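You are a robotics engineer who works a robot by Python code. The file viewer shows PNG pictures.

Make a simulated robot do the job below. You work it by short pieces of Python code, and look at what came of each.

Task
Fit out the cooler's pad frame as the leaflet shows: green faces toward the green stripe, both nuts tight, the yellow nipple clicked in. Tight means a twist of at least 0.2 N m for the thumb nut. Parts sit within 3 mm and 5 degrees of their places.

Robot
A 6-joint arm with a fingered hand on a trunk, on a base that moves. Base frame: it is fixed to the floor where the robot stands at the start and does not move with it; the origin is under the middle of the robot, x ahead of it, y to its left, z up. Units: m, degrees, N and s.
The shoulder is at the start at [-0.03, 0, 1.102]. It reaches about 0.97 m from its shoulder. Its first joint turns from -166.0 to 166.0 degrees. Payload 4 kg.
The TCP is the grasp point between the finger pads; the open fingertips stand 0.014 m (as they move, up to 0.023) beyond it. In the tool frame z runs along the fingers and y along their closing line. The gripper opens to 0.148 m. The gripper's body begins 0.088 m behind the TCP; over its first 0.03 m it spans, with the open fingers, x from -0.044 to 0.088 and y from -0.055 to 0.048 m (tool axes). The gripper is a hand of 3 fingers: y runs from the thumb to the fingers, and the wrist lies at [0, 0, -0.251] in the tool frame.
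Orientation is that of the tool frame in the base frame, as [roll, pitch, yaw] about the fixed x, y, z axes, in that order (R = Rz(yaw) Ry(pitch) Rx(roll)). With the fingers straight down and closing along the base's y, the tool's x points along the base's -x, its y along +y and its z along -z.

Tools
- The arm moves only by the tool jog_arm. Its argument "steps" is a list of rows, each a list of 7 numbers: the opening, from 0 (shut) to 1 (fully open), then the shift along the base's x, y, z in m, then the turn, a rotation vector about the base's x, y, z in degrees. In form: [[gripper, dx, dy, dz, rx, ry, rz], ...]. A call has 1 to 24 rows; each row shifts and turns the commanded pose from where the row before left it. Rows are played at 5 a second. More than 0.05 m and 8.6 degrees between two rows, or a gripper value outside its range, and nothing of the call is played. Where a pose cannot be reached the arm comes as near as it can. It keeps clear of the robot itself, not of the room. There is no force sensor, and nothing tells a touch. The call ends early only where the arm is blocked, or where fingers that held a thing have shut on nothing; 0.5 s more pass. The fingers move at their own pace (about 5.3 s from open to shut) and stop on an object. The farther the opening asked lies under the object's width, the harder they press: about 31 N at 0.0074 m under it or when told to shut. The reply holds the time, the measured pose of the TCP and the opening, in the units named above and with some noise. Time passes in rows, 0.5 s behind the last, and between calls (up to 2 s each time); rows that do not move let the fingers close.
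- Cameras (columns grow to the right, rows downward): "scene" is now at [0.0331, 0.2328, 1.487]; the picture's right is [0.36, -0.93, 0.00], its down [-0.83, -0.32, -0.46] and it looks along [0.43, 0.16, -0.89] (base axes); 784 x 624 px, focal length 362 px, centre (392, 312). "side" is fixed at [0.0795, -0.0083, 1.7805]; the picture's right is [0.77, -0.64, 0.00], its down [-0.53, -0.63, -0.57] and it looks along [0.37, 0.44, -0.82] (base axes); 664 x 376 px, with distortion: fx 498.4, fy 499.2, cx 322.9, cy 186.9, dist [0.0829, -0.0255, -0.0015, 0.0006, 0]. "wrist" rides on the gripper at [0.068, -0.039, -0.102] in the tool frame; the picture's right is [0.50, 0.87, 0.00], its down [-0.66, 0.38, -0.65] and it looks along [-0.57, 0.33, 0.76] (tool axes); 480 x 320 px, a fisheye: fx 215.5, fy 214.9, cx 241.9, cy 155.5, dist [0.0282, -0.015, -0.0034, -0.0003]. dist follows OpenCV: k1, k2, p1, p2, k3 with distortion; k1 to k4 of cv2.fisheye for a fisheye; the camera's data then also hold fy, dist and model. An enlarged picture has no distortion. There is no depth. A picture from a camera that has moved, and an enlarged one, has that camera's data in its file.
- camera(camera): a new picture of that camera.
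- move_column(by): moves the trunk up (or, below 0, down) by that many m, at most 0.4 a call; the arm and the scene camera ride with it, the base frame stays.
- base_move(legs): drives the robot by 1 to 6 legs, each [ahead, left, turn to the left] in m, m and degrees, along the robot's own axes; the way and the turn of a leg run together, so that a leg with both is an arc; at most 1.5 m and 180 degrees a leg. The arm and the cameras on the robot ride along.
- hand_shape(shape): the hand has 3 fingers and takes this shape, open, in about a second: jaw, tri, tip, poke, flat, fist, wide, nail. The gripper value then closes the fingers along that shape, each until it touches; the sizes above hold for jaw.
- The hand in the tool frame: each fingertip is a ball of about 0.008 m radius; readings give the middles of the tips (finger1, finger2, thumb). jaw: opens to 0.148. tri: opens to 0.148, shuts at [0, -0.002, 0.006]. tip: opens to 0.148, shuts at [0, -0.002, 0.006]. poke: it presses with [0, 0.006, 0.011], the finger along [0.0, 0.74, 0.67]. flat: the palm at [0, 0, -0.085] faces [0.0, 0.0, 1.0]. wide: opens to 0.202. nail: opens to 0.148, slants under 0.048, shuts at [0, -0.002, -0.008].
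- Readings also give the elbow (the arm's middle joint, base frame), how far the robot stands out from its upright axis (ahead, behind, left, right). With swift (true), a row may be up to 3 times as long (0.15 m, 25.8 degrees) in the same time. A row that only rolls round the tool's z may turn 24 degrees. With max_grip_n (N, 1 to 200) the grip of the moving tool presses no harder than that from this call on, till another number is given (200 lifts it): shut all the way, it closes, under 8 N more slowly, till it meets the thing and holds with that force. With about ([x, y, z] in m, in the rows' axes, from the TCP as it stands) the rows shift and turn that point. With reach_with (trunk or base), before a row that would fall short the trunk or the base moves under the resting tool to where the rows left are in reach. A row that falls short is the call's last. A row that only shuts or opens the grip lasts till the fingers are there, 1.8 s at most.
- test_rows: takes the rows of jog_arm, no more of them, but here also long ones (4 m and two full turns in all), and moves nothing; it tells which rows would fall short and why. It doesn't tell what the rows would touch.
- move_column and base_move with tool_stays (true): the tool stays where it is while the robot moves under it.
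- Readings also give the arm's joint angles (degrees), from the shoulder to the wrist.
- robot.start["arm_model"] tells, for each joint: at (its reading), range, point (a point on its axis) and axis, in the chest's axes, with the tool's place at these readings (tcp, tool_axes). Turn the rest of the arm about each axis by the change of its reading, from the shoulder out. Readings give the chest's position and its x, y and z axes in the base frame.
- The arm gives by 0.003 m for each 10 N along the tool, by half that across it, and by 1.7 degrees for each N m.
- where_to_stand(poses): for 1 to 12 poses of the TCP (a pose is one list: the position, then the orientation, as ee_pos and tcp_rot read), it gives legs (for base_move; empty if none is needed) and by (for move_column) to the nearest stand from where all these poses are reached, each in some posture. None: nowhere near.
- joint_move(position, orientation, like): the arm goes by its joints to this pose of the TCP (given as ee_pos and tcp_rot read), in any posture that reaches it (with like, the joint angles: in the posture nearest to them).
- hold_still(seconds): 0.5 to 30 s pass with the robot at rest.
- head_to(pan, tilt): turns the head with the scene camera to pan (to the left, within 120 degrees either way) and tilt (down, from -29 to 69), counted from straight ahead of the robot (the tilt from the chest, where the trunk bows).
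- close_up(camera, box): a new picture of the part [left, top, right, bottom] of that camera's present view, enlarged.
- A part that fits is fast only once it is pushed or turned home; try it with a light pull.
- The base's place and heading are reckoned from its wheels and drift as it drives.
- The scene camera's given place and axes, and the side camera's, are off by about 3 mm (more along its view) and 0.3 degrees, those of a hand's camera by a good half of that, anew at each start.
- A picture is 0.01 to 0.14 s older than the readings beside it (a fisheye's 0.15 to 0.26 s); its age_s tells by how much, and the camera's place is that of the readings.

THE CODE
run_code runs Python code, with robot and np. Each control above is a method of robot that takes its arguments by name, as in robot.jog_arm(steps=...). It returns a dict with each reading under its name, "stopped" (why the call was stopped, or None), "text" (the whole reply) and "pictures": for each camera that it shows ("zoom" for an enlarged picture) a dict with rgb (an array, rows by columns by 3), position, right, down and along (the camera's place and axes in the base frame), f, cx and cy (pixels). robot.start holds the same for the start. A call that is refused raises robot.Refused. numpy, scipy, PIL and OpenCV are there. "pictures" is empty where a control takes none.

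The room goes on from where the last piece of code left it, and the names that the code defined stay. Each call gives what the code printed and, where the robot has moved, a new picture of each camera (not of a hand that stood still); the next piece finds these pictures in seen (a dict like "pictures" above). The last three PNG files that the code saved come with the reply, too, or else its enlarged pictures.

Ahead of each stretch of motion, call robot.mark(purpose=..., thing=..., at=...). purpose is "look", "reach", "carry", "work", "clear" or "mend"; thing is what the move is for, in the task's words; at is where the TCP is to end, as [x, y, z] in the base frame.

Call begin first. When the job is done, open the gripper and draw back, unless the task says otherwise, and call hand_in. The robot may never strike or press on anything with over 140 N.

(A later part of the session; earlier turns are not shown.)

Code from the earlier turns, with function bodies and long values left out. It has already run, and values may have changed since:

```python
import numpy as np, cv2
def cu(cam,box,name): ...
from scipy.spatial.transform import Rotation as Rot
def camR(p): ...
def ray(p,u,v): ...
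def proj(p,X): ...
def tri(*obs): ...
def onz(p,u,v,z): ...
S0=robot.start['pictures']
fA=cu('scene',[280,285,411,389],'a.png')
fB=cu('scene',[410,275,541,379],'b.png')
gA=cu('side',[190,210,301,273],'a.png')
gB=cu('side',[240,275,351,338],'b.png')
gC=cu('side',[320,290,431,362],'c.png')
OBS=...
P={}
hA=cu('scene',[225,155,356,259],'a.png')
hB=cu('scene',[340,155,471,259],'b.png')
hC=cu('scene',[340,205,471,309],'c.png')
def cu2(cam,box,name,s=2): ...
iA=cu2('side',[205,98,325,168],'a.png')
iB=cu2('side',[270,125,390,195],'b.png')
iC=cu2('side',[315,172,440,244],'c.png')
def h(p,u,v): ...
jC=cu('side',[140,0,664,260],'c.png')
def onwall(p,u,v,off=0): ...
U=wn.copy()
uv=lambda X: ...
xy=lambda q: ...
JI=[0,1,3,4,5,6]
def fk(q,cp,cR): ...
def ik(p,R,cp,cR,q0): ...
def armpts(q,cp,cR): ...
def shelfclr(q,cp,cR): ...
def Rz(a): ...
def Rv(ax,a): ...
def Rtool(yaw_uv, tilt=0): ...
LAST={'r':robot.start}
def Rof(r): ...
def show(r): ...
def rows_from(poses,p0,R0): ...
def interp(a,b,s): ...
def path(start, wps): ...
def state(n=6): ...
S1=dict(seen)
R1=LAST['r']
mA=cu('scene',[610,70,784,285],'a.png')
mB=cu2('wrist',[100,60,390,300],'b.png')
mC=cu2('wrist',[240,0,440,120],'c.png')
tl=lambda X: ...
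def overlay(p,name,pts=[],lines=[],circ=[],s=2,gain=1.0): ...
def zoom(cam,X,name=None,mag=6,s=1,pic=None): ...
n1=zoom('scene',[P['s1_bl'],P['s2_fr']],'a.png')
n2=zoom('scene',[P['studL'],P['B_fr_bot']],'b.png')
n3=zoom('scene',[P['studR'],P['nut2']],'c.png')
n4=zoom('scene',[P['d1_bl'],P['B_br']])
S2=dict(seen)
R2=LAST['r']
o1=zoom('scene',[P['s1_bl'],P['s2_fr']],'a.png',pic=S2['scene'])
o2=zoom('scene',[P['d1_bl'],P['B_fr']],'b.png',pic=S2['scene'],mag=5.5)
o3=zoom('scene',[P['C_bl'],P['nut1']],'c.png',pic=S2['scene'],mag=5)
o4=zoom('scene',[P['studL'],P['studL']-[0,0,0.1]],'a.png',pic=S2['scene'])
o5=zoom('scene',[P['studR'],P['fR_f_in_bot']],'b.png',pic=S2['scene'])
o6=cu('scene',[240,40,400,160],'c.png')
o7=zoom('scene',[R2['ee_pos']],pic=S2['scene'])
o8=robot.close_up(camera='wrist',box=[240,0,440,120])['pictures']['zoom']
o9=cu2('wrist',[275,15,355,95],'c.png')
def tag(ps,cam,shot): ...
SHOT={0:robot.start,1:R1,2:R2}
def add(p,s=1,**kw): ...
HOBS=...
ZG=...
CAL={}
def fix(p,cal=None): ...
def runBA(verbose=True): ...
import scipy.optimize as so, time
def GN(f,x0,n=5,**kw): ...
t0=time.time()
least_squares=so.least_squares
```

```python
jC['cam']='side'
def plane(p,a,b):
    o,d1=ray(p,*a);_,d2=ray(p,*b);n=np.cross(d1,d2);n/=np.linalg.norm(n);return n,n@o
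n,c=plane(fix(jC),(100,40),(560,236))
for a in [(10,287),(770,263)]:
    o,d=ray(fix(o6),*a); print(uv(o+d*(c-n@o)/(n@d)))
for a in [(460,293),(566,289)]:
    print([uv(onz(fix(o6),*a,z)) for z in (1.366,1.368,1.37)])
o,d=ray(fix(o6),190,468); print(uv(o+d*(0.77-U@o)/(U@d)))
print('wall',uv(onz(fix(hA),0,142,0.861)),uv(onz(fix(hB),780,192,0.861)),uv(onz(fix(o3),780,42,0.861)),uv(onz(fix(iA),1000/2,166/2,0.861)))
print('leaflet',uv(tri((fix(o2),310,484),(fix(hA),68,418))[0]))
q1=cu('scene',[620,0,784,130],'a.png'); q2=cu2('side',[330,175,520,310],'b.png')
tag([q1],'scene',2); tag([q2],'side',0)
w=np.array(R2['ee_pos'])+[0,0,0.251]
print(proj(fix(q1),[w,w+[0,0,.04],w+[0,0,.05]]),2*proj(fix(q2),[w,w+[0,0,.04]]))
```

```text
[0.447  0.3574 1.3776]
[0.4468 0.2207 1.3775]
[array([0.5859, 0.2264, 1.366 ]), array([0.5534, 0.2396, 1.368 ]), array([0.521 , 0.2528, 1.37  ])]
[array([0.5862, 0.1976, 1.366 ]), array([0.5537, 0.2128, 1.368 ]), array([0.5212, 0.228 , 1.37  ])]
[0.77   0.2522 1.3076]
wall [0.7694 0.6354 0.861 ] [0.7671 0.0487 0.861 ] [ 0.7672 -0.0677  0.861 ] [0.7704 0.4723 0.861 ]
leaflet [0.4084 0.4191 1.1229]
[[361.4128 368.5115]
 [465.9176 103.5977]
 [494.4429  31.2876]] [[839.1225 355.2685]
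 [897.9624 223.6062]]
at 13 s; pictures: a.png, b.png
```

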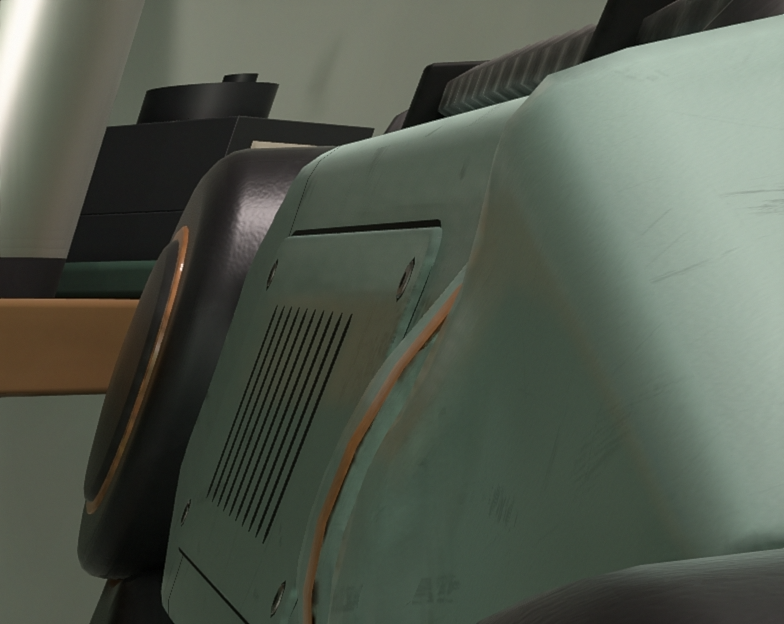

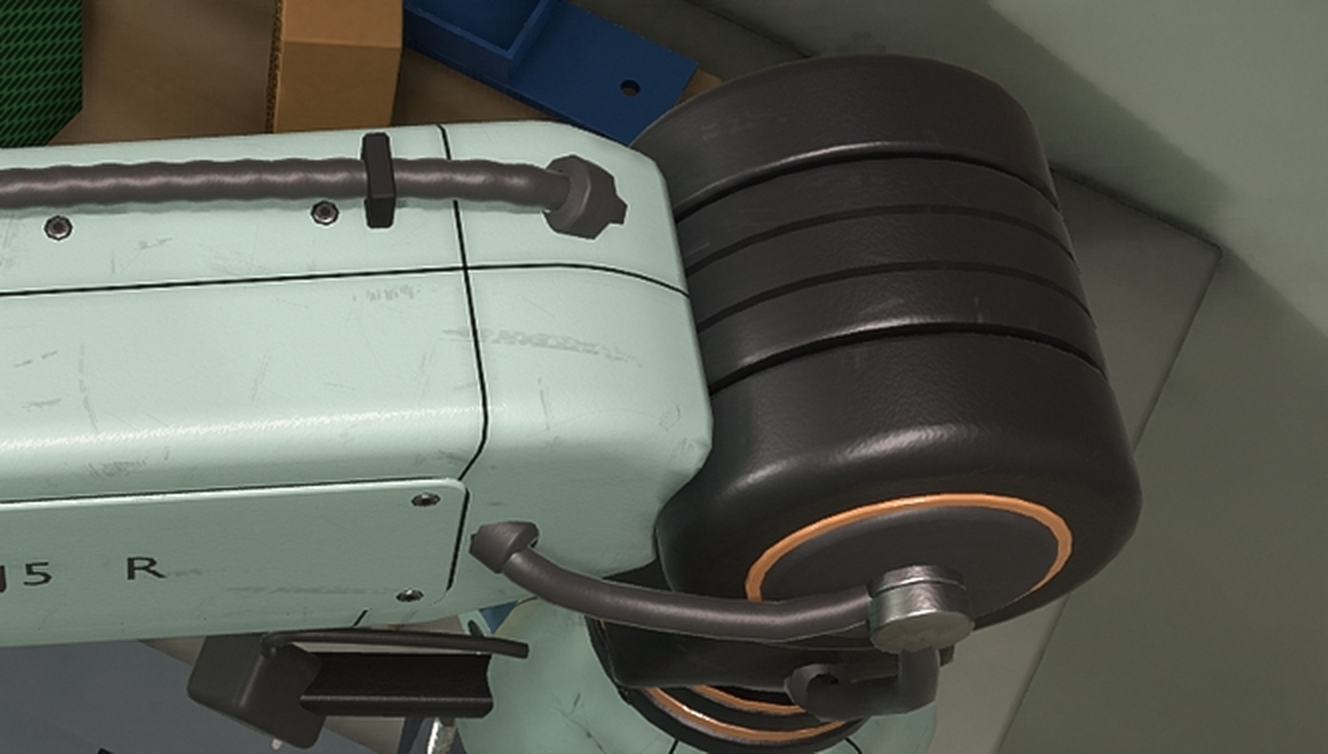

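```python
from scipy.interpolate import PchipInterpolator
SH=dict(u=0.447,z0=1.373,z1=1.41)
def box(c,half,yaw=0,pitch=0): return (np.array(c,float),np.array(half,float),Rz(yaw)@Rv([0,1,0],pitch))
def cen(ks): return uv(np.mean([P[k] for k in ks],0))
def ang(d): return float(np.degrees(np.arctan2(d[1],d[0])))
FY=ang(uv(P['studL']-P['studR']))-90; FC=cen(['studL','studR'])
S1c=cen(['s1_bl','s1_br','s1_fl','s1_fr']); S2c=cen(['s2_bl','s2_br','s2_fl','s2_fr'])
PADS={'A':(cen(['A_bl','A_fr']),ang(uv(P['A_bl']-P['A_br']))-90),'B':(cen(['B_bl','B_br','B_fl','B_fr']),ang(uv(P['B_bl']+P['B_br']-P['B_fl']-P['B_fr']))-90),'C':(cen(['C_bl','C_br','C_fl','C_fr']),ang(uv(P['C_bl']+P['C_br']-P['C_fl']-P['C_fr']))-90)}
D1=cen(['d1_bl','d1_br','d1_fl','d1_fr']); D2=cen(['d2_bl','d2_br','d2_fl','d2_fr'])
print(FY,FC,S1c,S2c,PADS,D1,D2)
OB={k:box([c[0],c[1],0.947],[.02,.045,.08],y) for k,(c,y) in PADS.items()}
OB.update(d1=box([D1[0],D1[1],0.963],[.024,.014,.0805]),d2=box([D2[0],D2[1],0.963],[.024,.014,.0805]),
 postL=box([0.3354,0.3435,0.959],[.024,.011,.0805],FY),postR=box([0.3628,0.038,0.959],[.024,.011,.0805],FY),
 studL=box([0.335,0.3473,1.05],[.003,.003,.012]),studR=box([0.3632,0.0339,1.05],[.003,.003,.012]),
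 leaflet=box([0.334,0.65,0.992],[.004,.231,.153],0,29.8),wall=box([0.868,0.3,1.1],[.1,1,1]),shelf=box([0.647,0.3,1.392],[.2,1,.017]),
 tray=box([0.6,0.3,0.817],[.14,.22,.05]))
def bd(q,b): 
    d=np.abs((q-b[0])@b[2])-b[1]; return np.linalg.norm(np.maximum(d,0))+min(d.max(),0)
def handpts(p,R,g):
    r=0.008+0.074*g; pts=[]
    for a in (30,150,270):
        e=np.array([np.cos(np.radians(a)),np.sin(np.radians(a)),0])
        ch=[(r,0.006,.0087),(0.043+0.68*(r-0.027),-0.01,.010),(0.0555+0.2*(r-0.027),-0.0415,.012),(0.035,-0.09,.013)]
        for A,B_ in zip(ch[:-1],ch[1:]):
            for s in (0,.33,.66):
                c=np.array(A)*(1-s)+np.array(B_)*s; pts.append((p+R@(e*c[0]+[0,0,c[1]]),c[2]))
    pts+=[(p-R[:,2]*s,0.048) for s in np.linspace(0.125,0.22,5)]+[(p+R@np.array([0.078,-0.045,-0.115]),0.021)]
    return pts
def check(poses,skip=(),held=None,show_n=5):
    r=LAST['r']; cp=np.array(r['chest position']); cR=np.array(r['chest axes']).T; q=np.array(r['joint angles'])[JI]; m={}; qs=[]
    for i,(p,R,g) in enumerate(poses):
        q,e=ik(p,R,cp,cR,q); qs.append(q)
        pts=[(X,0.044) for X,_ in armpts(q,cp,cR)[:13]]+handpts(p,R,g)
        hp=[(p+R@x,0) for x in held] if held is not None else []
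        for k,b in OB.items():
            if k in skip: continue
            for nm,pp in ((k,pts),(k+'*',hp)):
                if not len(pp): continue
                d=min(bd(uv(X),b)-rr for X,rr in pp)
                if d<m.get(nm,(9,))[0]: m[nm]=(round(float(d),4),i)
    print('clear',sorted(m.items(),key=lambda t:t[1])[:show_n]); qs=np.array(qs); print('q',qs.min(0).round(),qs.max(0).round(),'end',qs[-1].round())
CMD={'p':np.array(LAST['r']['ee_pos']),'R':Rof(LAST['r']),'g':0.26}
def spline(wps,step=0.035,astep=7.5,ease=True,n=None):
    # wps: (uvz, R, grip); smooth path from the commanded pose
    ps=[uv(CMD['p'])]+[np.array(w[0],float) for w in wps]; Rs=[CMD['R']]+[w[1] for w in wps]; gs=[CMD['g']]+[w[2] for w in wps]
    L=[0]
    for i in range(len(wps)): L.append(L[-1]+max(np.linalg.norm(ps[i+1]-ps[i])/(wps[i][3] if len(wps[i])>3 else step),np.degrees(Rot.from_matrix(Rs[i+1]@Rs[i].T).magnitude())/astep,0.3))
    L=np.array(L); f=PchipInterpolator(L,np.array(ps)); N=n or int(np.ceil(L[-1]+(1 if ease else 0)))
    w=np.ones(N)
    if ease and N>2: w[0]=w[-1]=0.5
    ts=np.cumsum(w)/w.sum()*L[-1]; out=[]
    for t in ts:
        i=min(max(np.searchsorted(L,t-1e-9)-1,0),len(wps)-1); s=(t-L[i])/(L[i+1]-L[i])
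        out.append((xy(f(min(t,L[-1]))),interp((ps[i],Rs[i],0),(ps[i+1],Rs[i+1],0),s)[1],gs[i+1]))
    return out
NS={'n':2}
def go(poses,**kw):
    for i in range(0,len(poses),24):
        ch=poses[i:i+24]
        r=robot.jog_arm(steps=rows_from(ch,CMD['p'],CMD['R']),**kw)
        CMD.update(p=ch[-1][0],R=ch[-1][1],g=ch[-1][2]); LAST['r']=r
        if r['stopped']: print(r['text']); break
    NS['n']+=1; SHOT[NS['n']]=r
    show(r); print(' err mm',(uv(np.array(r['ee_pos'])-CMD['p'])*1000).round(1),'deg',np.degrees(uv(Rot.from_matrix(Rof(r)@CMD['R'].T).as_rotvec())).round(2),'chest',r['chest position'])
    return r
ps=spline([((0.325,0.09,1.115),Rtool(0),0.26),((0.365,0.2,1.074),Rtool(0),0.26),((0.46,0.28,1.067),Rtool(0),0.22),((0.5707,0.3682,1.066),Rtool(0),0.22)])
check(ps); print(len(ps),robot.test_rows(steps=rows_from(ps,CMD['p'],CMD['R']))['text'])
```

```text
5.139276336522926 [0.3491 0.1906 1.0616] [0.3444 0.2427 0.8781] [0.3537 0.1388 0.8781] {'A': (array([0.5181, 0.4412, 1.0271]), 17.593589327351737), 'B': (array([0.5491, 0.3169, 1.0271]), -97.96199460752405), 'C': (array([0.6067, 0.1959, 1.0271]), -62.24467494456684)} [0.5866 0.4485 1.0435] [0.5865 0.3683 1.0436]
clear [('shelf', (0.0045, 13)), ('d2', (0.0078, 14)), ('B', (0.0244, 13)), ('d1', (0.0347, 15)), ('A', (0.037, 14))]
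q [ -7. -20.  66.  -1.  79. -54.] [ 61.  14. 109.  10.  91.  13.] end [-7. 14. 66. -1. 88. 13.]
16 would fall short: row 4, 5, 6, 7, 8 (row 4: the arm would meet the robot's body; short by 0.011 m and 0.0 degrees; another posture of the arm reaches the last pose; with reach_with the robot looks for a place from which the rows are in reach)
fingertips at the last pose, as now bent (base frame): [[0.434, 0.554, 1.059], [0.448, 0.511, 1.06], [0.402, 0.52, 1.06]]
at 13 s; pictures: scene, wrist, side
```

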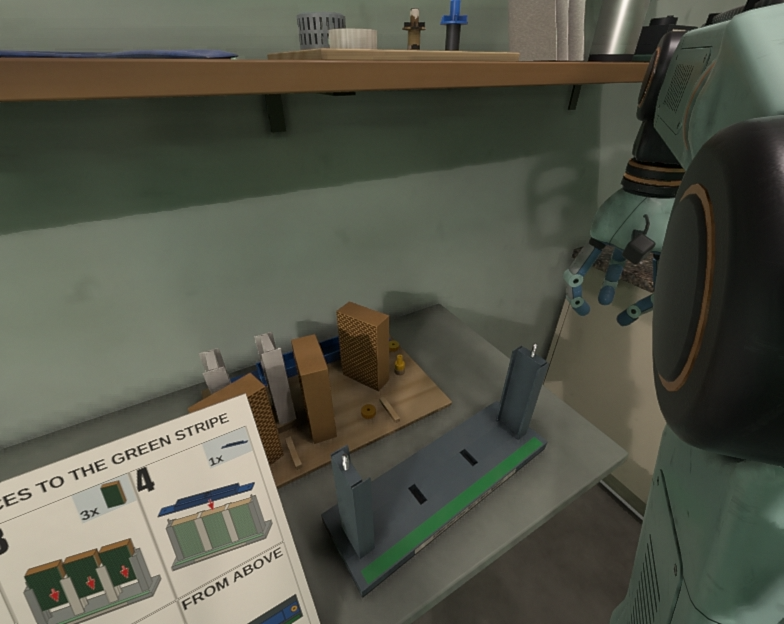

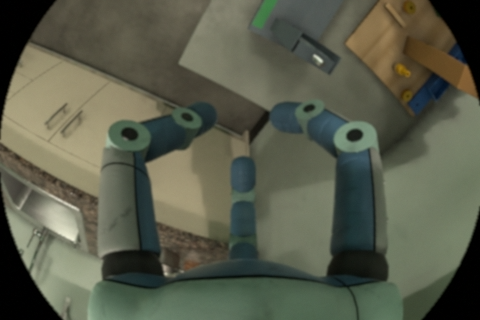

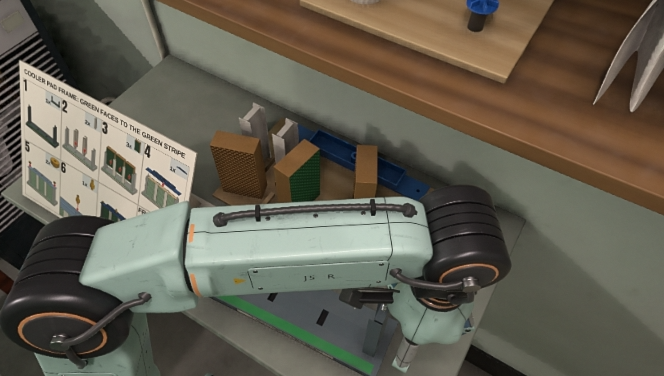

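```python
def tp(pos,R,cur=None):
    t=robot.test_rows(steps=rows_from([(xy(pos),R,0.26)],CMD['p'],CMD['R'])); return t
t=tp((0.33,0.243,1.035),Rtool(5)); print({k:v for k,v in t.items()})
r=LAST['r']; cp=np.array(r['chest position']); cR=np.array(r['chest axes']).T
for z in (1.035,1.21):
  for u in (0.33,0.36,0.39):
    for v in (0.03,0.09,0.14,0.19,0.24,0.3,0.35):
        q,e=ik(xy((u,v,z)),Rtool(5),cp,cR,np.array([30,-10,90,0,80,0.]))
        print(u,v,z,q.round(),tp((u,v,z),Rtool(5))['text'].split('\n')[0][:110])
```

```text
{'stopped': None, 'text': "would fall short: row 1 (row 1: the arm would meet the robot's body; short by 0.176 m and 3.0 degrees; another posture of the arm reaches the last pose; with reach_with the robot looks for a place from which the rows are in reach)\nfingertips at the last pose, as now bent (base frame): [[0.242, 0.36, 1.028], [0.26, 0.318, 1.028], [0.213, 0.323, 1.028]]", 'would fall short': "row 1 (row 1: the arm would meet the robot's body; short by 0.176 m and 3.0 degrees; another posture of the arm reaches the last pose; with reach_with the robot looks for a place from which the rows are in reach)", 'fingertips at the last pose, as now bent (base frame)': [[0.242, 0.36, 1.028], [0.26, 0.318, 1.028], [0.213, 0.323, 1.028]], 'pictures': {}}
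0.33 0.03 1.035 [ 52. -10. 108.  10.  74. -53.] every row is in reach
0.33 0.09 1.035 [ 44. -16. 114.   9.  74. -44.] every row is in reach
0.33 0.14 1.035 [ 35. -20. 117.   7.  74. -35.] would fall short: row 1 (row 1: the arm would meet the robot's body; short by 0.067 m and 1.0 degrees; the las
0.33 0.19 1.035 [ 24. -23. 119.   5.  74. -24.] would fall short: row 1 (row 1: the arm would meet the robot's body; short by 0.122 m and 2.0 degrees; another
0.33 0.24 1.035 [ 12. -25. 120.   3.  74. -11.] would fall short: row 1 (row 1: the arm would meet the robot's body; short by 0.173 m and 2.0 degrees; another
0.33 0.3 1.035 [ -3. -25. 119.  -1.  74.   5.] would fall short: row 1 (row 1: the arm would meet the robot's body; short by 0.234 m and 4.0 degrees; another
0.33 0.35 1.035 [-15. -23. 118.  -3.  73.  17.] would fall short: row 1 (row 1: the arm would meet the robot's body; short by 0.282 m and 3.0 degrees; another
0.36 0.03 1.035 [ 49.  -6. 104.   9.  74. -49.] every row is in reach
0.36 0.09 1.035 [ 40. -12. 109.   8.  74. -41.] every row is in reach
0.36 0.14 1.035 [ 32. -16. 113.   7.  73. -32.] would fall short: row 1 (row 1: the arm would meet the robot's body; short by 0.027 m and 1.0 degrees; the las
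0.36 0.19 1.035 [ 22. -19. 115.   5.  73. -22.] would fall short: row 1 (row 1: the arm would meet the robot's body; short by 0.1 m and 2.0 degrees; another p
0.36 0.24 1.035 [ 11. -20. 115.   2.  73. -11.] would fall short: row 1 (row 1: the arm would meet the robot's body; short by 0.159 m and 2.0 degrees; another
0.36 0.3 1.035 [ -2. -20. 115.  -0.  73.   4.] would fall short: row 1 (row 1: the arm would meet the robot's body; short by 0.223 m and 3.0 degrees; another
0.36 0.35 1.035 [-13. -18. 113.  -3.  73.  15.] would fall short: row 1 (row 1: the arm would meet the robot's body; short by 0.274 m and 3.0 degrees; another
0.39 0.03 1.035 [ 46.  -3. 100.   9.  75. -46.] every row is in reach
0.39 0.09 1.035 [ 38.  -8. 105.   8.  74. -38.] every row is in reach
0.39 0.14 1.035 [ 30. -12. 108.   6.  74. -30.] every row is in reach
0.39 0.19 1.035 [ 21. -14. 110.   4.  73. -20.] every row is in reach
0.39 0.24 1.035 [ 11. -16. 111.   2.  73. -10.] would fall short: row 1 (row 1: the arm would meet the robot's body; short by 0.135 m and 2.0 degrees; another
0.39 0.3 1.035 [ -1. -16. 111.  -0.  73.   3.] would fall short: row 1 (row 1: the arm would meet the robot's body; short by 0.209 m and 3.0 degrees; another
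0.39 0.35 1.035 [-11. -14. 109.  -2.  73.  13.] would fall short: row 1 (row 1: the arm would meet the robot's body; short by 0.265 m and 3.0 degrees; another
0.33 0.03 1.21 [ 58.  -7.  77.  10. 104. -54.] every row is in reach
0.33 0.09 1.21 [ 49. -14.  83.   9. 103. -45.] every row is in reach
0.33 0.14 1.21 [ 40. -18.  86.   8. 103. -37.] would fall short: row 1 (row 1: the arm would meet the robot's body; short by 0.034 m and 1.0 degrees; the las
0.33 0.19 1.21 [ 28. -21.  88.   6. 103. -25.] would fall short: row 1 (row 1: the arm would meet the robot's body; short by 0.099 m and 2.0 degrees; the las
0.33 0.24 1.21 [ 14. -23.  89.   3. 103. -12.] would fall short: row 1 (row 1: the arm would meet the robot's body; short by 0.154 m and 2.0 degrees; another
0.33 0.3 1.21 [ -4. -23.  88.  -1. 103.   5.] would fall short: row 1 (row 1: the arm would meet the robot's body; short by 0.217 m and 3.0 degrees; another
0.33 0.35 1.21 [-18. -21.  87.  -4. 103.  18.] would fall short: row 1 (row 1: the arm would meet the robot's body; short by 0.268 m and 3.0 degrees; another
0.36 0.03 1.21 [ 54.  -4.  72.  10. 104. -49.] every row is in reach
0.36 0.09 1.21 [ 45. -10.  78.   9. 103. -41.] every row is in reach
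0.36 0.14 1.21 [ 36. -14.  81.   7. 103. -33.] every row is in reach
0.36 0.19 1.21 [ 26. -17.  84.   5. 103. -23.] would fall short: row 1 (row 1: the arm would meet the robot's body; short by 0.067 m and 1.0 degrees; another
0.36 0.24 1.21 [ 13. -18.  84.   3. 102. -11.] would fall short: row 1 (row 1: the arm would meet the robot's body; short by 0.133 m and 2.0 degrees; another
0.36 0.3 1.21 [ -3. -18.  84.  -1. 102.   4.] would fall short: row 1 (row 1: the arm would meet the robot's body; short by 0.205 m and 3.0 degrees; another
0.36 0.35 1.21 [-15. -16.  82.  -3. 102.  15.] would fall short: row 1 (row 1: the arm would meet the robot's body; short by 0.257 m and 3.0 degrees; another
0.39 0.03 1.21 [ 50.  -0.  67.   9. 105. -46.] every row is in reach
0.39 0.09 1.21 [ 42.  -6.  73.   8. 104. -38.] every row is in reach
0.39 0.14 1.21 [ 33. -10.  77.   7. 103. -30.] every row is in reach
0.39 0.19 1.21 [ 23. -12.  79.   5. 103. -21.] every row is in reach
0.39 0.24 1.21 [ 12. -14.  80.   3. 102. -10.] would fall short: row 1 (row 1: the arm would meet the robot's body; short by 0.101 m and 1.0 degrees; another
0.39 0.3 1.21 [ -2. -14.  79.  -0. 102.   3.] would fall short: row 1 (row 1: the arm would meet the robot's body; short by 0.183 m and 3.0 degrees; another
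0.39 0.35 1.21 [-13. -12.  78.  -3. 103.  13.] would fall short: row 1 (row 1: the arm would meet the robot's body; short by 0.245 m and 3.0 degrees; another
at 13 s; pictures: scene, wrist, side
```

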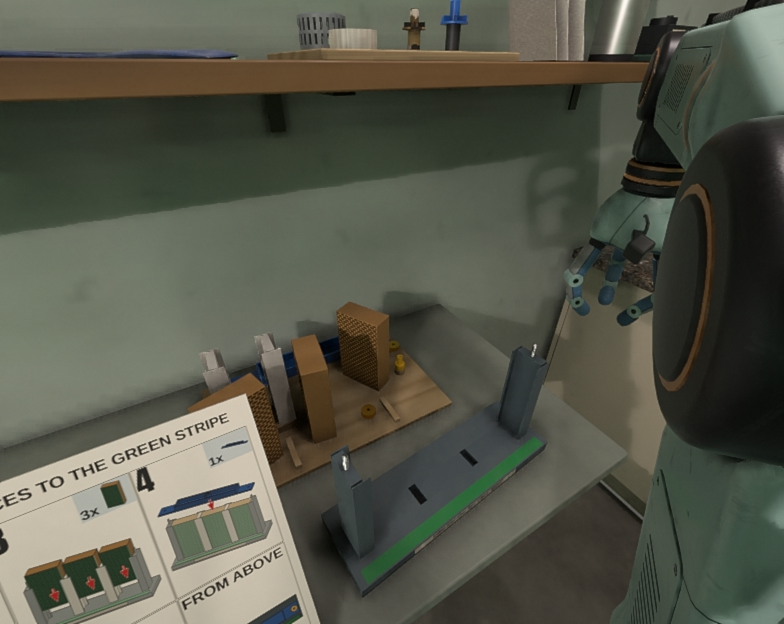

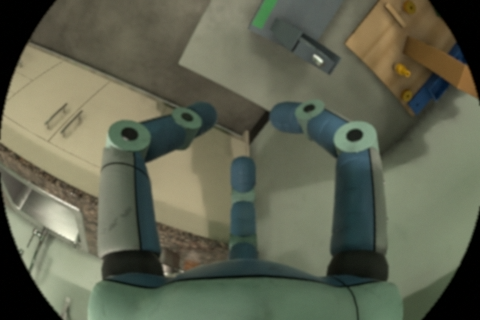

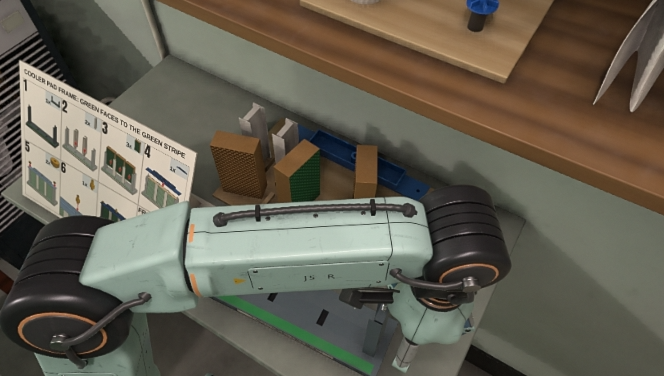

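```python
robot.mark(purpose='look',thing='pad frame',at=LAST['r']['ee_pos'])
r=robot.head_to(pan=-12,tilt=50); show(r); NS['n']+=1; SHOT[NS['n']]=r
for pos in [(0.33,0.14,1.035),(0.325,0.243,1.035),(0.33,0.19,1.035),(0.33,0.3,1.21),(0.33,0.35,1.06),(0.52,0.45,1.03),(0.57,0.45,1.04),(0.45,0.38,1.06)]:
    print(pos,tp(pos,Rtool(5))['text'].split('\n')[0][:110])
print(robot.test_rows(steps=rows_from(ps,CMD['p'],CMD['R']))['text'])
```

```text
t 14.6 stopped None uvz [ 0.3176 -0.0228  1.1361] rot [180.0, 0.0, 108.8] w 0.0403 q [62.3, -4.7, 0.0, 87.8, 10.4, 91.1, -56.0] 
 tips [[0.0225, 0.0143, 0.0064], [-0.0234, 0.0141, 0.0063], [-0.0007, -0.0266, 0.0057]]
(0.33, 0.14, 1.035) would fall short: row 1 (row 1: the arm would meet the robot's body; short by 0.102 m and 2.0 degrees; the las
(0.325, 0.243, 1.035) would fall short: row 1 (row 1: the arm would meet the robot's body; short by 0.206 m and 3.0 degrees; another
(0.33, 0.19, 1.035) would fall short: row 1 (row 1: the arm would meet the robot's body; short by 0.152 m and 3.0 degrees; another
(0.33, 0.3, 1.21) would fall short: row 1 (row 1: the arm would meet the robot's body; short by 0.247 m and 3.0 degrees; another
(0.33, 0.35, 1.06) would fall short: row 1 (row 1: the arm would meet the robot's body; short by 0.303 m and 3.0 degrees; another
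(0.52, 0.45, 1.03) every row is in reach
(0.57, 0.45, 1.04) every row is in reach
(0.45, 0.38, 1.06) would fall short: row 1 (row 1: the arm would meet the robot's body; short by 0.318 m and 3.0 degrees; another
would fall short: row 3, 4, 5, 6, 7, 8, 9, 10 (row 3: the arm would meet the robot's body; short by 0.007 m and 0.0 degrees; another posture of the arm reaches the last pose; with reach_with the robot looks for a place from which the rows are in reach)
fingertips at the last pose, as now bent (base frame): [[0.434, 0.554, 1.059], [0.448, 0.511, 1.06], [0.402, 0.52, 1.06]]
at 15 s; pictures: scene, wrist, side
```

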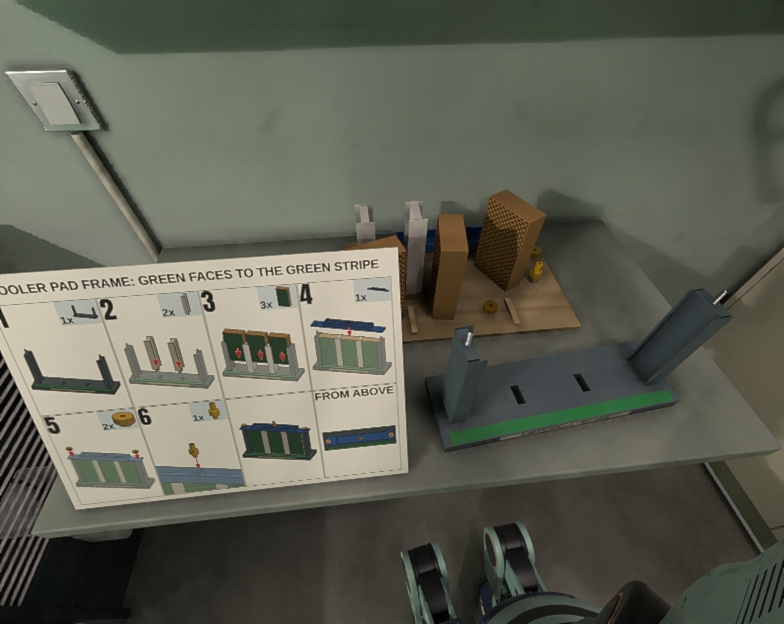

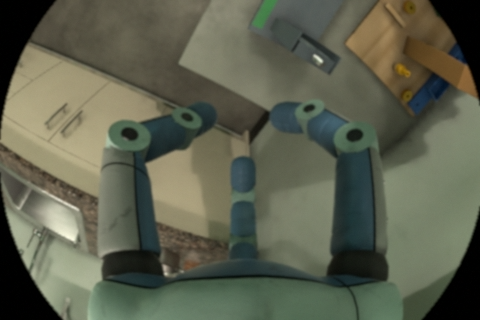

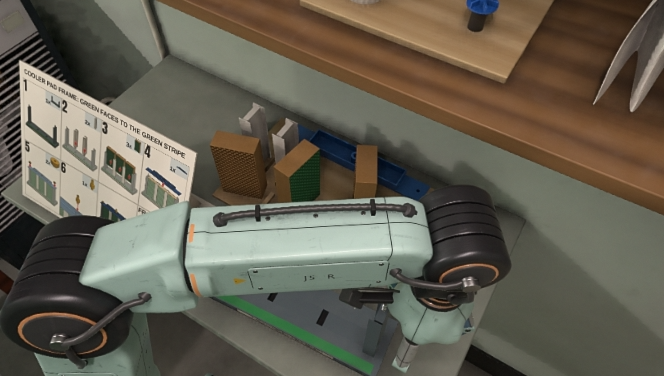

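```python
S3=dict(seen)
r=LAST['r']; cp=np.array(r['chest position']); cR=np.array(r['chest axes']).T
org=np.array([-0.015,0.27,0])
def limit(v,z):
    us=np.arange(0.46,0.25,-0.01)
    poses=[(xy((0.5,0.0,1.1)),Rtool(5),.26),(xy((0.52,v,1.1)),Rtool(5),.26)]+[(xy((u,v,z)),Rtool(5),.26) for u in us]
    t=robot.test_rows(steps=rows_from(poses,CMD['p'],CMD['R'])); s=t.get('would fall short')
    if not s: return None
    i=int(s.split('(')[0].replace('row','').split(',')[0])-1
    q,e=ik(poses[i][0],Rtool(5),cp,cR,np.array([10,-10,90,0,80,0.])); el=armpts(q,cp,cR)[12][0]
    return uv(poses[i][0]).round(3),q[:3].round(),(Rz(-24.3)@(el-org)).round(3)
for z in (1.035,1.21):
    for v in (0.03,0.09,0.14,0.19,0.24,0.3,0.35,0.4,0.45): print(z,v,limit(v,z))
print(r['stands out'],Rz(-24.3)@(S3['scene']['position']-org),Rz(-24.3)@(S2['scene']['position']-org))
for a,b in [((195,160),(238,235)),((150,245),(213,315)),((150,110),(185,200))]: print(tri((S0['side'],*a),(dict(S1['side'],position=S1['side']['position']+S0['scene']['position']-S1['scene']['position']),*b)))
```

```text
1.035 0.03 (array([0.28 , 0.03 , 1.035]), array([ 59., -14., 114.]), array([0.015, 0.046, 1.344]))
1.035 0.09 (array([0.34 , 0.09 , 1.035]), array([ 43., -15., 112.]), array([0.001, 0.036, 1.346]))
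1.035 0.14 (array([0.32 , 0.14 , 1.035]), array([ 36., -21., 118.]), array([-0.04 ,  0.057,  1.345]))
1.035 0.19 None
1.035 0.24 None
1.035 0.3 None
1.035 0.35 None
1.035 0.4 None
1.035 0.45 None
1.21 0.03 None
1.21 0.09 (array([0.33, 0.09, 1.21]), array([ 49., -14.,  83.]), array([0.01 , 0.036, 1.346]))
1.21 0.14 (array([0.34, 0.14, 1.21]), array([ 39., -17.,  84.]), array([-0.012,  0.042,  1.347]))
1.21 0.19 None
1.21 0.24 None
1.21 0.3 None
1.21 0.35 None
1.21 0.4 (array([0.26, 0.4 , 1.21]), array([-42., -25.,  92.]), array([-0.051, -0.087,  1.34 ]))
1.21 0.45 (array([0.3 , 0.45, 1.21]), array([-43., -16.,  84.]), array([-0.003, -0.047,  1.346]))
[0.269, 0.317, 0.348, 0.372] [0.0631 0.1916 1.374 ] [0.0595 0.1555 1.3972]
(array([0.1534, 0.2232, 1.4927]), np.float64(0.0008811522154707658))
(array([0.0912, 0.1533, 1.536 ]), np.float64(0.00034361071724714487))
(array([0.1432, 0.2836, 1.4985]), np.float64(0.007716435857317865))
at 15 s; pictures: scene, wrist, side
```

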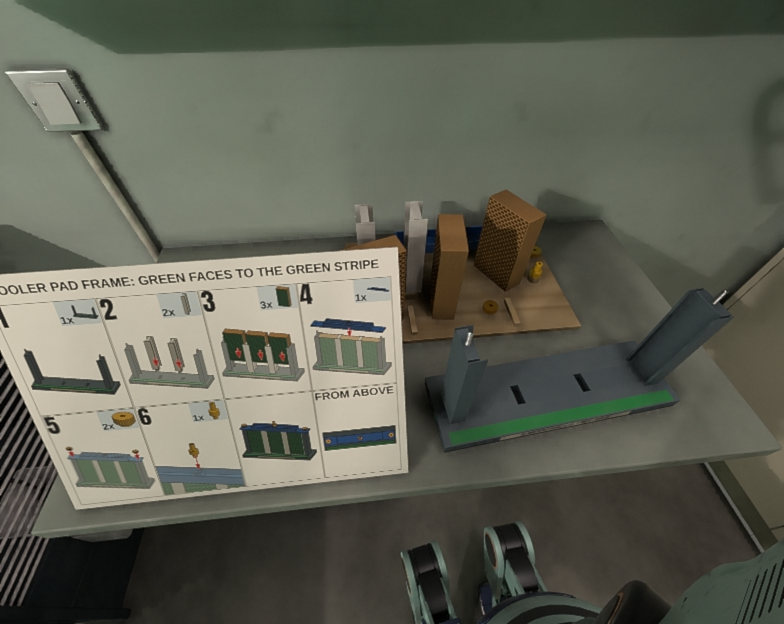

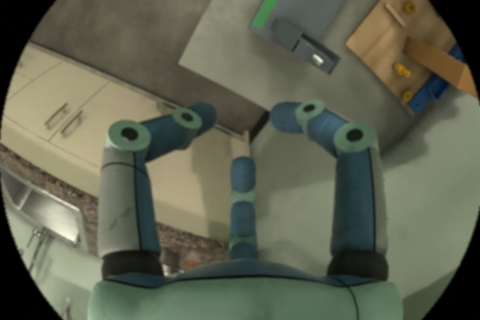

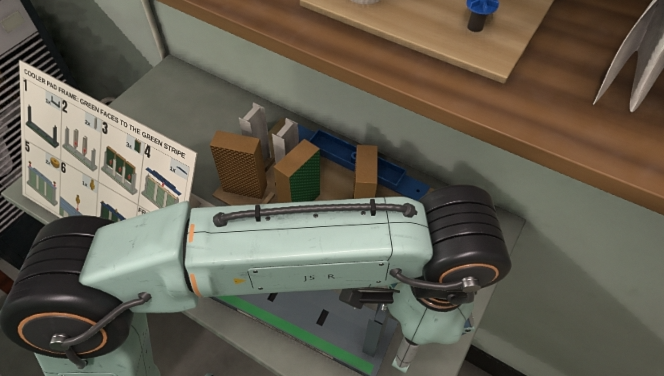

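```python
def testposes(lst,pre=True):
    poses=([(xy((0.5,0.0,1.1)),Rtool(5),.26)] if pre else [])+[(xy(p),R,.26) for p,R in lst]
    print(robot.test_rows(steps=rows_from(poses,CMD['p'],CMD['R']))['text'].split('\n')[0][:150])
for u in (0.338,0.334,0.33):
    testposes([((0.45,0.14,1.06),Rtool(5))]+[((u,0.136,z),Rtool(5)) for z in (1.075,1.06,1.045,1.03)])
for u in (0.349,0.345,0.368):
    testposes([((0.45,0.087,1.2),Rtool(5))]+[((u,0.086,z),Rtool(5)) for z in (1.21,1.17,1.13,1.09,1.05,1.03)])
ps=spline([((0.37,0.06,1.10),Rtool(0),0.26),((0.39,0.17,1.072),Rtool(0),0.26),((0.46,0.28,1.063),Rtool(0),0.22),((0.5707,0.3682,1.063),Rtool(0),0.22)])
check(ps); print(len(ps),robot.test_rows(steps=rows_from(ps,CMD['p'],CMD['R']))['text'])
```

```text
would fall short: row 3, 4, 5 (row 3: the arm would meet the robot's body; short by 0.007 m and 0.0 degrees; another posture of the arm reaches the la
would fall short: row 3, 4, 5, 6 (row 3: the arm would meet the robot's body; short by 0.011 m and 0.0 degrees; another posture of the arm reaches the
would fall short: row 3, 4, 5, 6 (row 3: the arm would meet the robot's body; short by 0.014 m and 0.0 degrees; the last pose is in reach with the tru
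would fall short: row 5, 6, 7, 8 (row 5: the arm would meet the robot's body; short by 0.033 m and 0.0 degrees; another posture of the arm reaches the
would fall short: row 4, 5, 6, 7, 8 (row 4: the arm would meet the robot's body; short by 0.008 m and 0.0 degrees; another posture of the arm reaches 
every row is in reach
clear [('d2', (0.0048, 14)), ('shelf', (0.007, 13)), ('B', (0.0213, 13)), ('studR', (0.0275, 3)), ('d1', (0.0326, 15))]
q [ -7. -14.  67.  -1.  78. -54.] [ 60.  14. 104.  10.  90.  13.] end [-7. 14. 67. -1. 87. 13.]
16 every row is in reach
fingertips at the last pose, as now bent (base frame): [[0.434, 0.554, 1.056], [0.448, 0.511, 1.056], [0.402, 0.52, 1.056]]
at 15 s; pictures: scene, wrist, side
```

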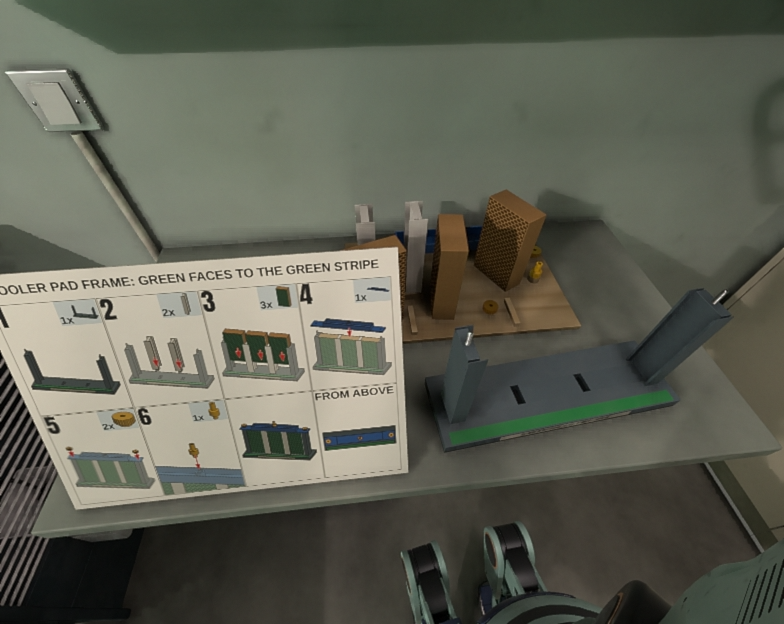

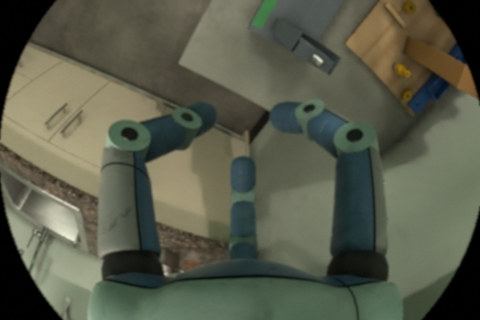

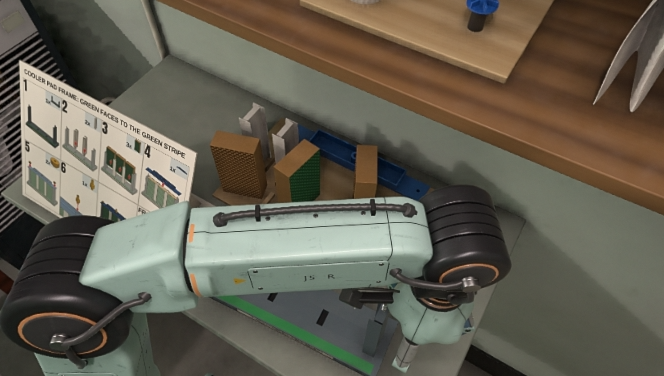

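```python
way=[(0.5,0.2,1.06),(0.57,0.368,1.06),(0.57,0.45,1.06),(0.57,0.45,1.03),(0.51,0.44,1.02),(0.48,0.40,1.04),(0.45,0.37,1.06),(0.40,0.30,1.06),(0.33,0.30,1.21),(0.33,0.30,1.03),(0.335,0.35,1.06),(0.335,0.35,1.10),(0.328,0.241,1.035),(0.335,0.19,1.1),(0.335,0.19,1.2),(0.338,0.137,1.075),(0.338,0.137,1.03),(0.349,0.086,1.03),(0.349,0.086,1.12),(0.349,0.086,1.21),(0.363,0.034,1.06),(0.5,0.1,1.05),(0.655,0.10,0.95),(0.655,0.10,0.88),(0.68,0.27,0.89),(0.615,0.2,1.02)]
for back,left,turn in [(0,0,0),(0.02,0,-5),(0.025,0,-8),(0.03,0,-5),(0.03,-0.015,-5),(0.035,0,0),(0.015,0,-8),(0.03,0,-11)]:
    Bn=org+Rz(24.3)@np.array([-back,left,0]); D=Rz(-turn)
    poses=[(xy((0.5,0.0,1.1)),Rtool(5),.26)]+[(org+D@(xy(w)-Bn),D@Rtool(5),.26) for w in way]
    print(back,left,turn,robot.test_rows(steps=rows_from(poses[:24],CMD['p'],CMD['R']))['text'].split('\n')[0][:130],'|',robot.test_rows(steps=rows_from(poses[:1]+poses[23:],CMD['p'],CMD['R']))['text'].split('\n')[0][:130])
```

```text
0 0 0 would fall short: row 17, 19, 20, 21, 22 (row 17: the arm would meet the robot's body; short by 0.033 m and 0.0 degrees; another p | every row is in reach
0.02 0 -5 every row is in reach | every row is in reach
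0.025 0 -8 every row is in reach | every row is in reach
0.03 0 -5 every row is in reach | every row is in reach
0.03 -0.015 -5 every row is in reach | every row is in reach
0.035 0 0 every row is in reach | every row is in reach
0.015 0 -8 every row is in reach | every row is in reach
0.03 0 -11 every row is in reach | every row is in reach
at 15 s; pictures: scene, wrist, side
```

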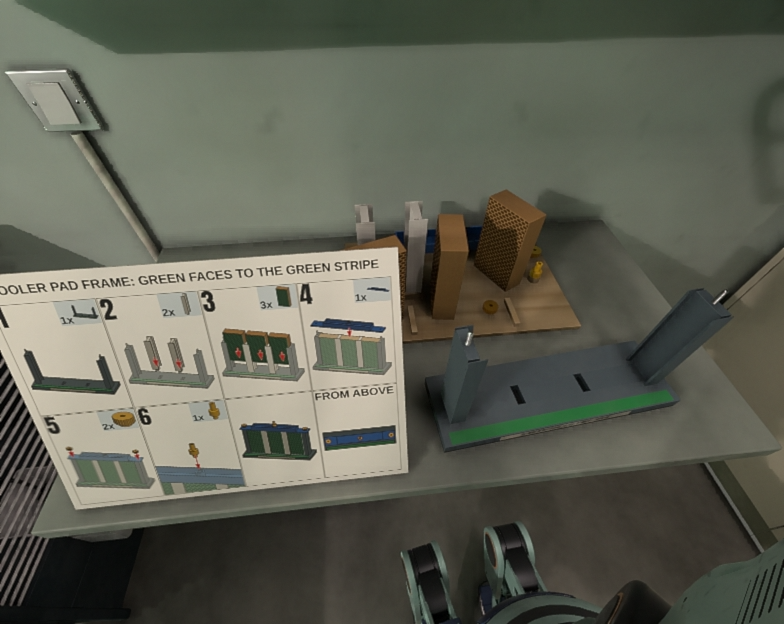

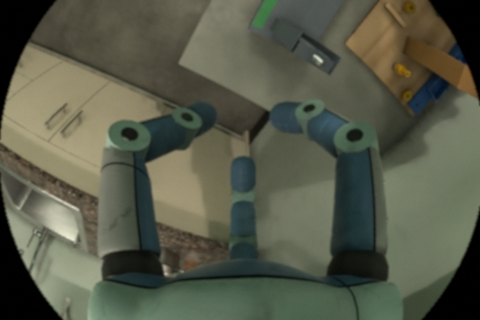

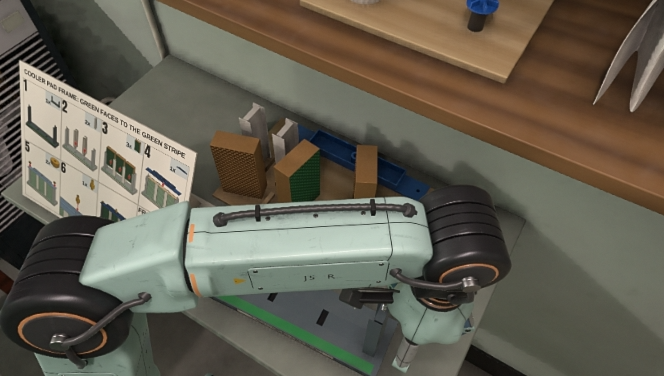

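```python
robot.mark(purpose='reach',thing='first divider',at=[0.26,0.025,1.136])
r=robot.base_move(legs=[[-0.025,0,-8]]); show(r); NS['n']+=1; SHOT[NS['n']]=r; print(NS,r['robot x, y, heading'])
CMD.update(p=np.array(r['ee_pos']),R=Rof(r))
_zoom=zoom
def zoom(cam,X,name=None,mag=6,s=1):
    z=_zoom(cam,X,name,mag,s); z['shot']=NS['n'] if cam!='side' else 0; return z
r1=zoom('scene',[P['s1_bl'],P['s2_fr']]); r2=zoom('scene',[P['d1_bl'],P['B_fr']]); r3=zoom('scene',[P['studR'],P['fR_f_in_bot']],mag=5)
for p,n in ((r1,'a'),(r2,'b'),(r3,'c')): overlay(fix(p),n+'.png',s=1)
for p,ks in ((r1,['s1_bl','s2_fr']),(r2,['d1_bl','d2_fr']),(r3,['studR'])): print(proj(fix(p),[P[k] for k in ks]))
```

```text
t 15.8 stopped None uvz [ 0.2534 -0.0542  1.1357] rot [-180.0, 0.0, 100.9] w 0.0403 q [62.3, -4.7, 0.0, 87.8, 10.4, 91.1, -56.0] 
 tips [[0.0225, 0.0143, 0.0064], [-0.0234, 0.0141, 0.0063], [-0.0007, -0.0266, 0.0057]]
{'n': 4} [-0.0334, 0.2589, 16.5]
[[157.9153 324.5619]
 [613.0819 293.244 ]]
[[ 22.7998 196.1198]
 [473.8758 244.2824]]
[[538.5829  60.0375]]
at 16 s; pictures: scene, wrist, side, a.png, b.png, c.png
```

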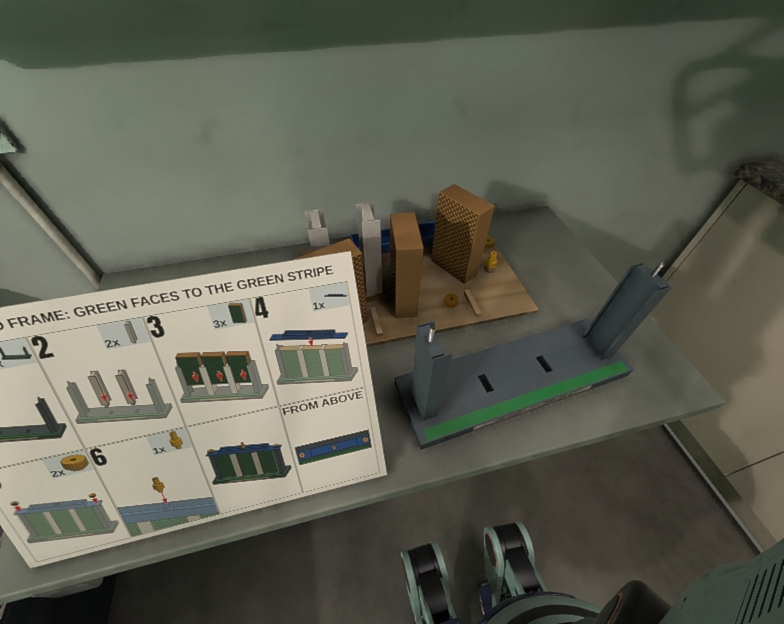

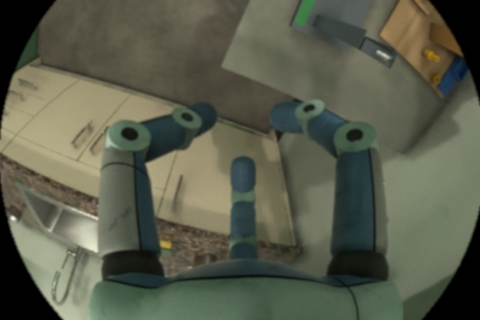

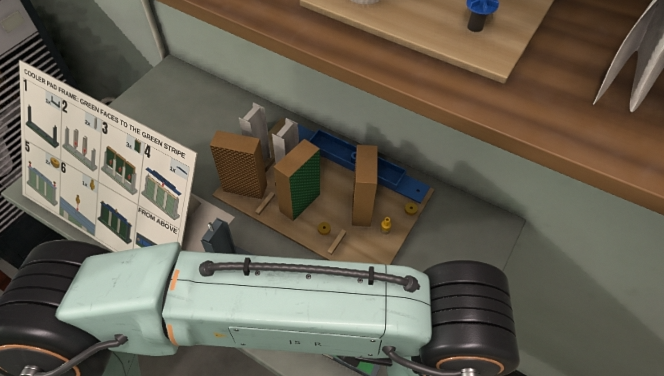

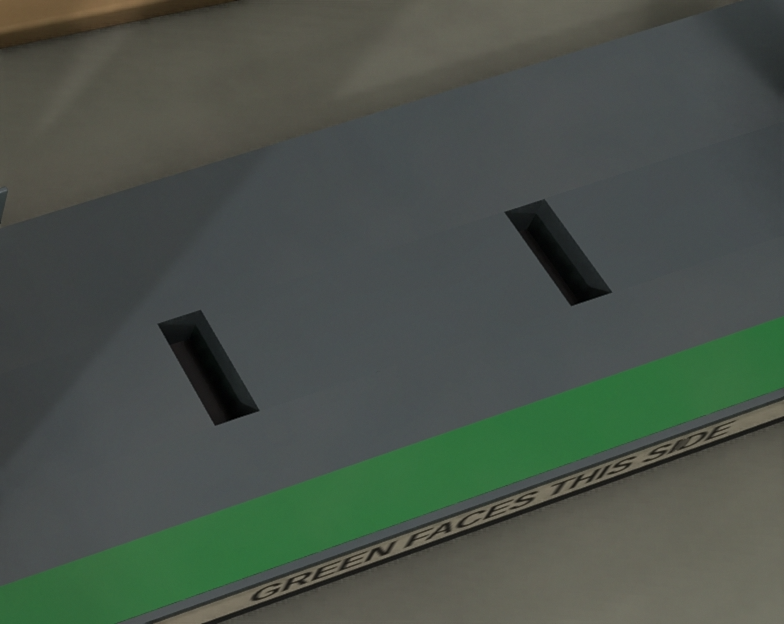

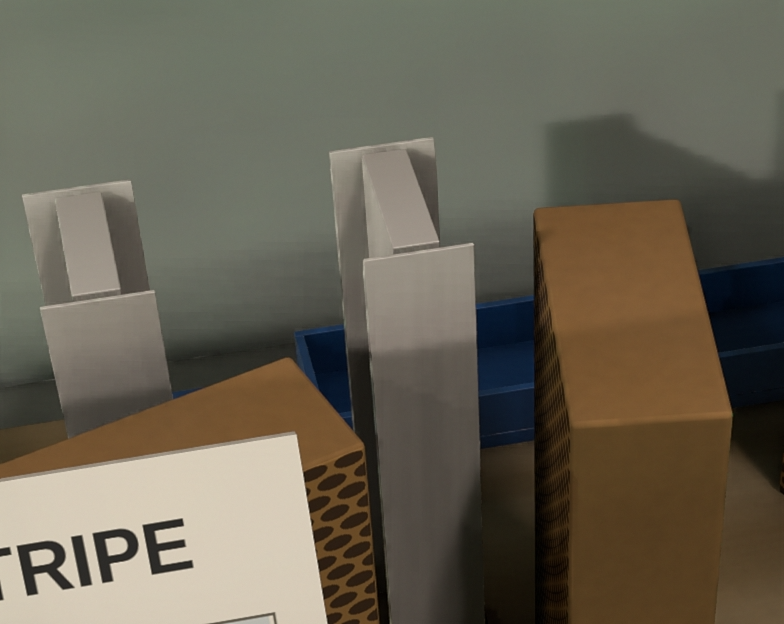

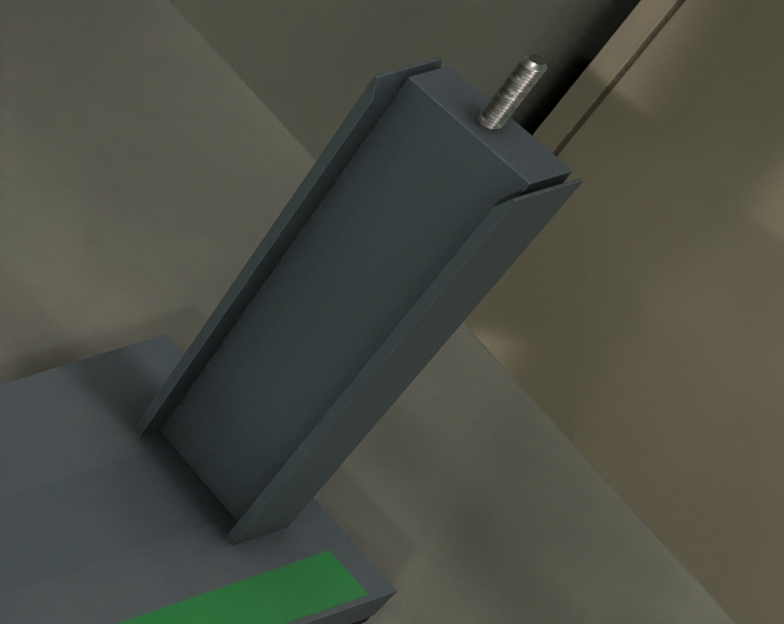

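```python
ps=spline([((0.345,0.07,1.10),Rtool(0),0.26),((0.385,0.17,1.072),Rtool(0),0.26),((0.46,0.28,1.064),Rtool(0),0.21),((0.5707,0.3682,1.064),Rtool(0),0.21)],step=0.04)
check(ps); t=robot.test_rows(steps=rows_from(ps,CMD['p'],CMD['R'])); print(len(ps),t['text'])
if not t.get('would fall short'):
    robot.mark(purpose='reach',thing='first divider',at=list(map(float,xy((0.5707,0.3682,1.036)))))
    r=go(ps)
    w1_=robot.close_up(camera='wrist',box=[170,50,314,194])['pictures']['zoom']; tag([w1_],'wrist',NS['n'])
    overlay(fix(w1_),'a.png',pts=[P[k] for k in P if k[:2]=='d2' or k[0]=='B'])
    z=zoom('scene',[P['d2_bl']],mag=5)
    tips=np.array(r['ee_pos'])+np.array(r['fingertips'])@Rof(r).T
    overlay(fix(z),'b.png',circ=[(t,0.0085) for t in tips],s=1)
```

```text
clear [('d2', (0.0058, 13)), ('shelf', (0.0102, 12)), ('B', (0.0223, 12)), ('studR', (0.0278, 4)), ('d1', (0.0336, 14))]
q [-15. -12.  59.  -3.  79. -54.] [ 59.  19. 101.  10.  91.  13.] end [-15.  19.  59.  -3.  90.  13.]
15 every row is in reach
fingertips at the last pose, as now bent (base frame): [[0.433, 0.553, 1.058], [0.447, 0.509, 1.058], [0.401, 0.518, 1.058]]
t 19.3 stopped None uvz [0.5689 0.3644 1.0637] rot [-180.0, 0.3, 108.2] w 0.0313 q [-14.8, 19.1, 0.0, 59.3, -3.2, 90.2, 12.7] 
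 tips [[0.0193, 0.0111, 0.0066], [-0.0198, 0.0108, 0.0065], [-0.0001, -0.0243, 0.0058]]
 err mm [-1.8 -3.8 -0.3] deg [-0.3   0.   -0.03] chest [-0.0991, 0.2411, 0.9795]
at 19 s; pictures: scene, wrist, side, a.png, b.png
```

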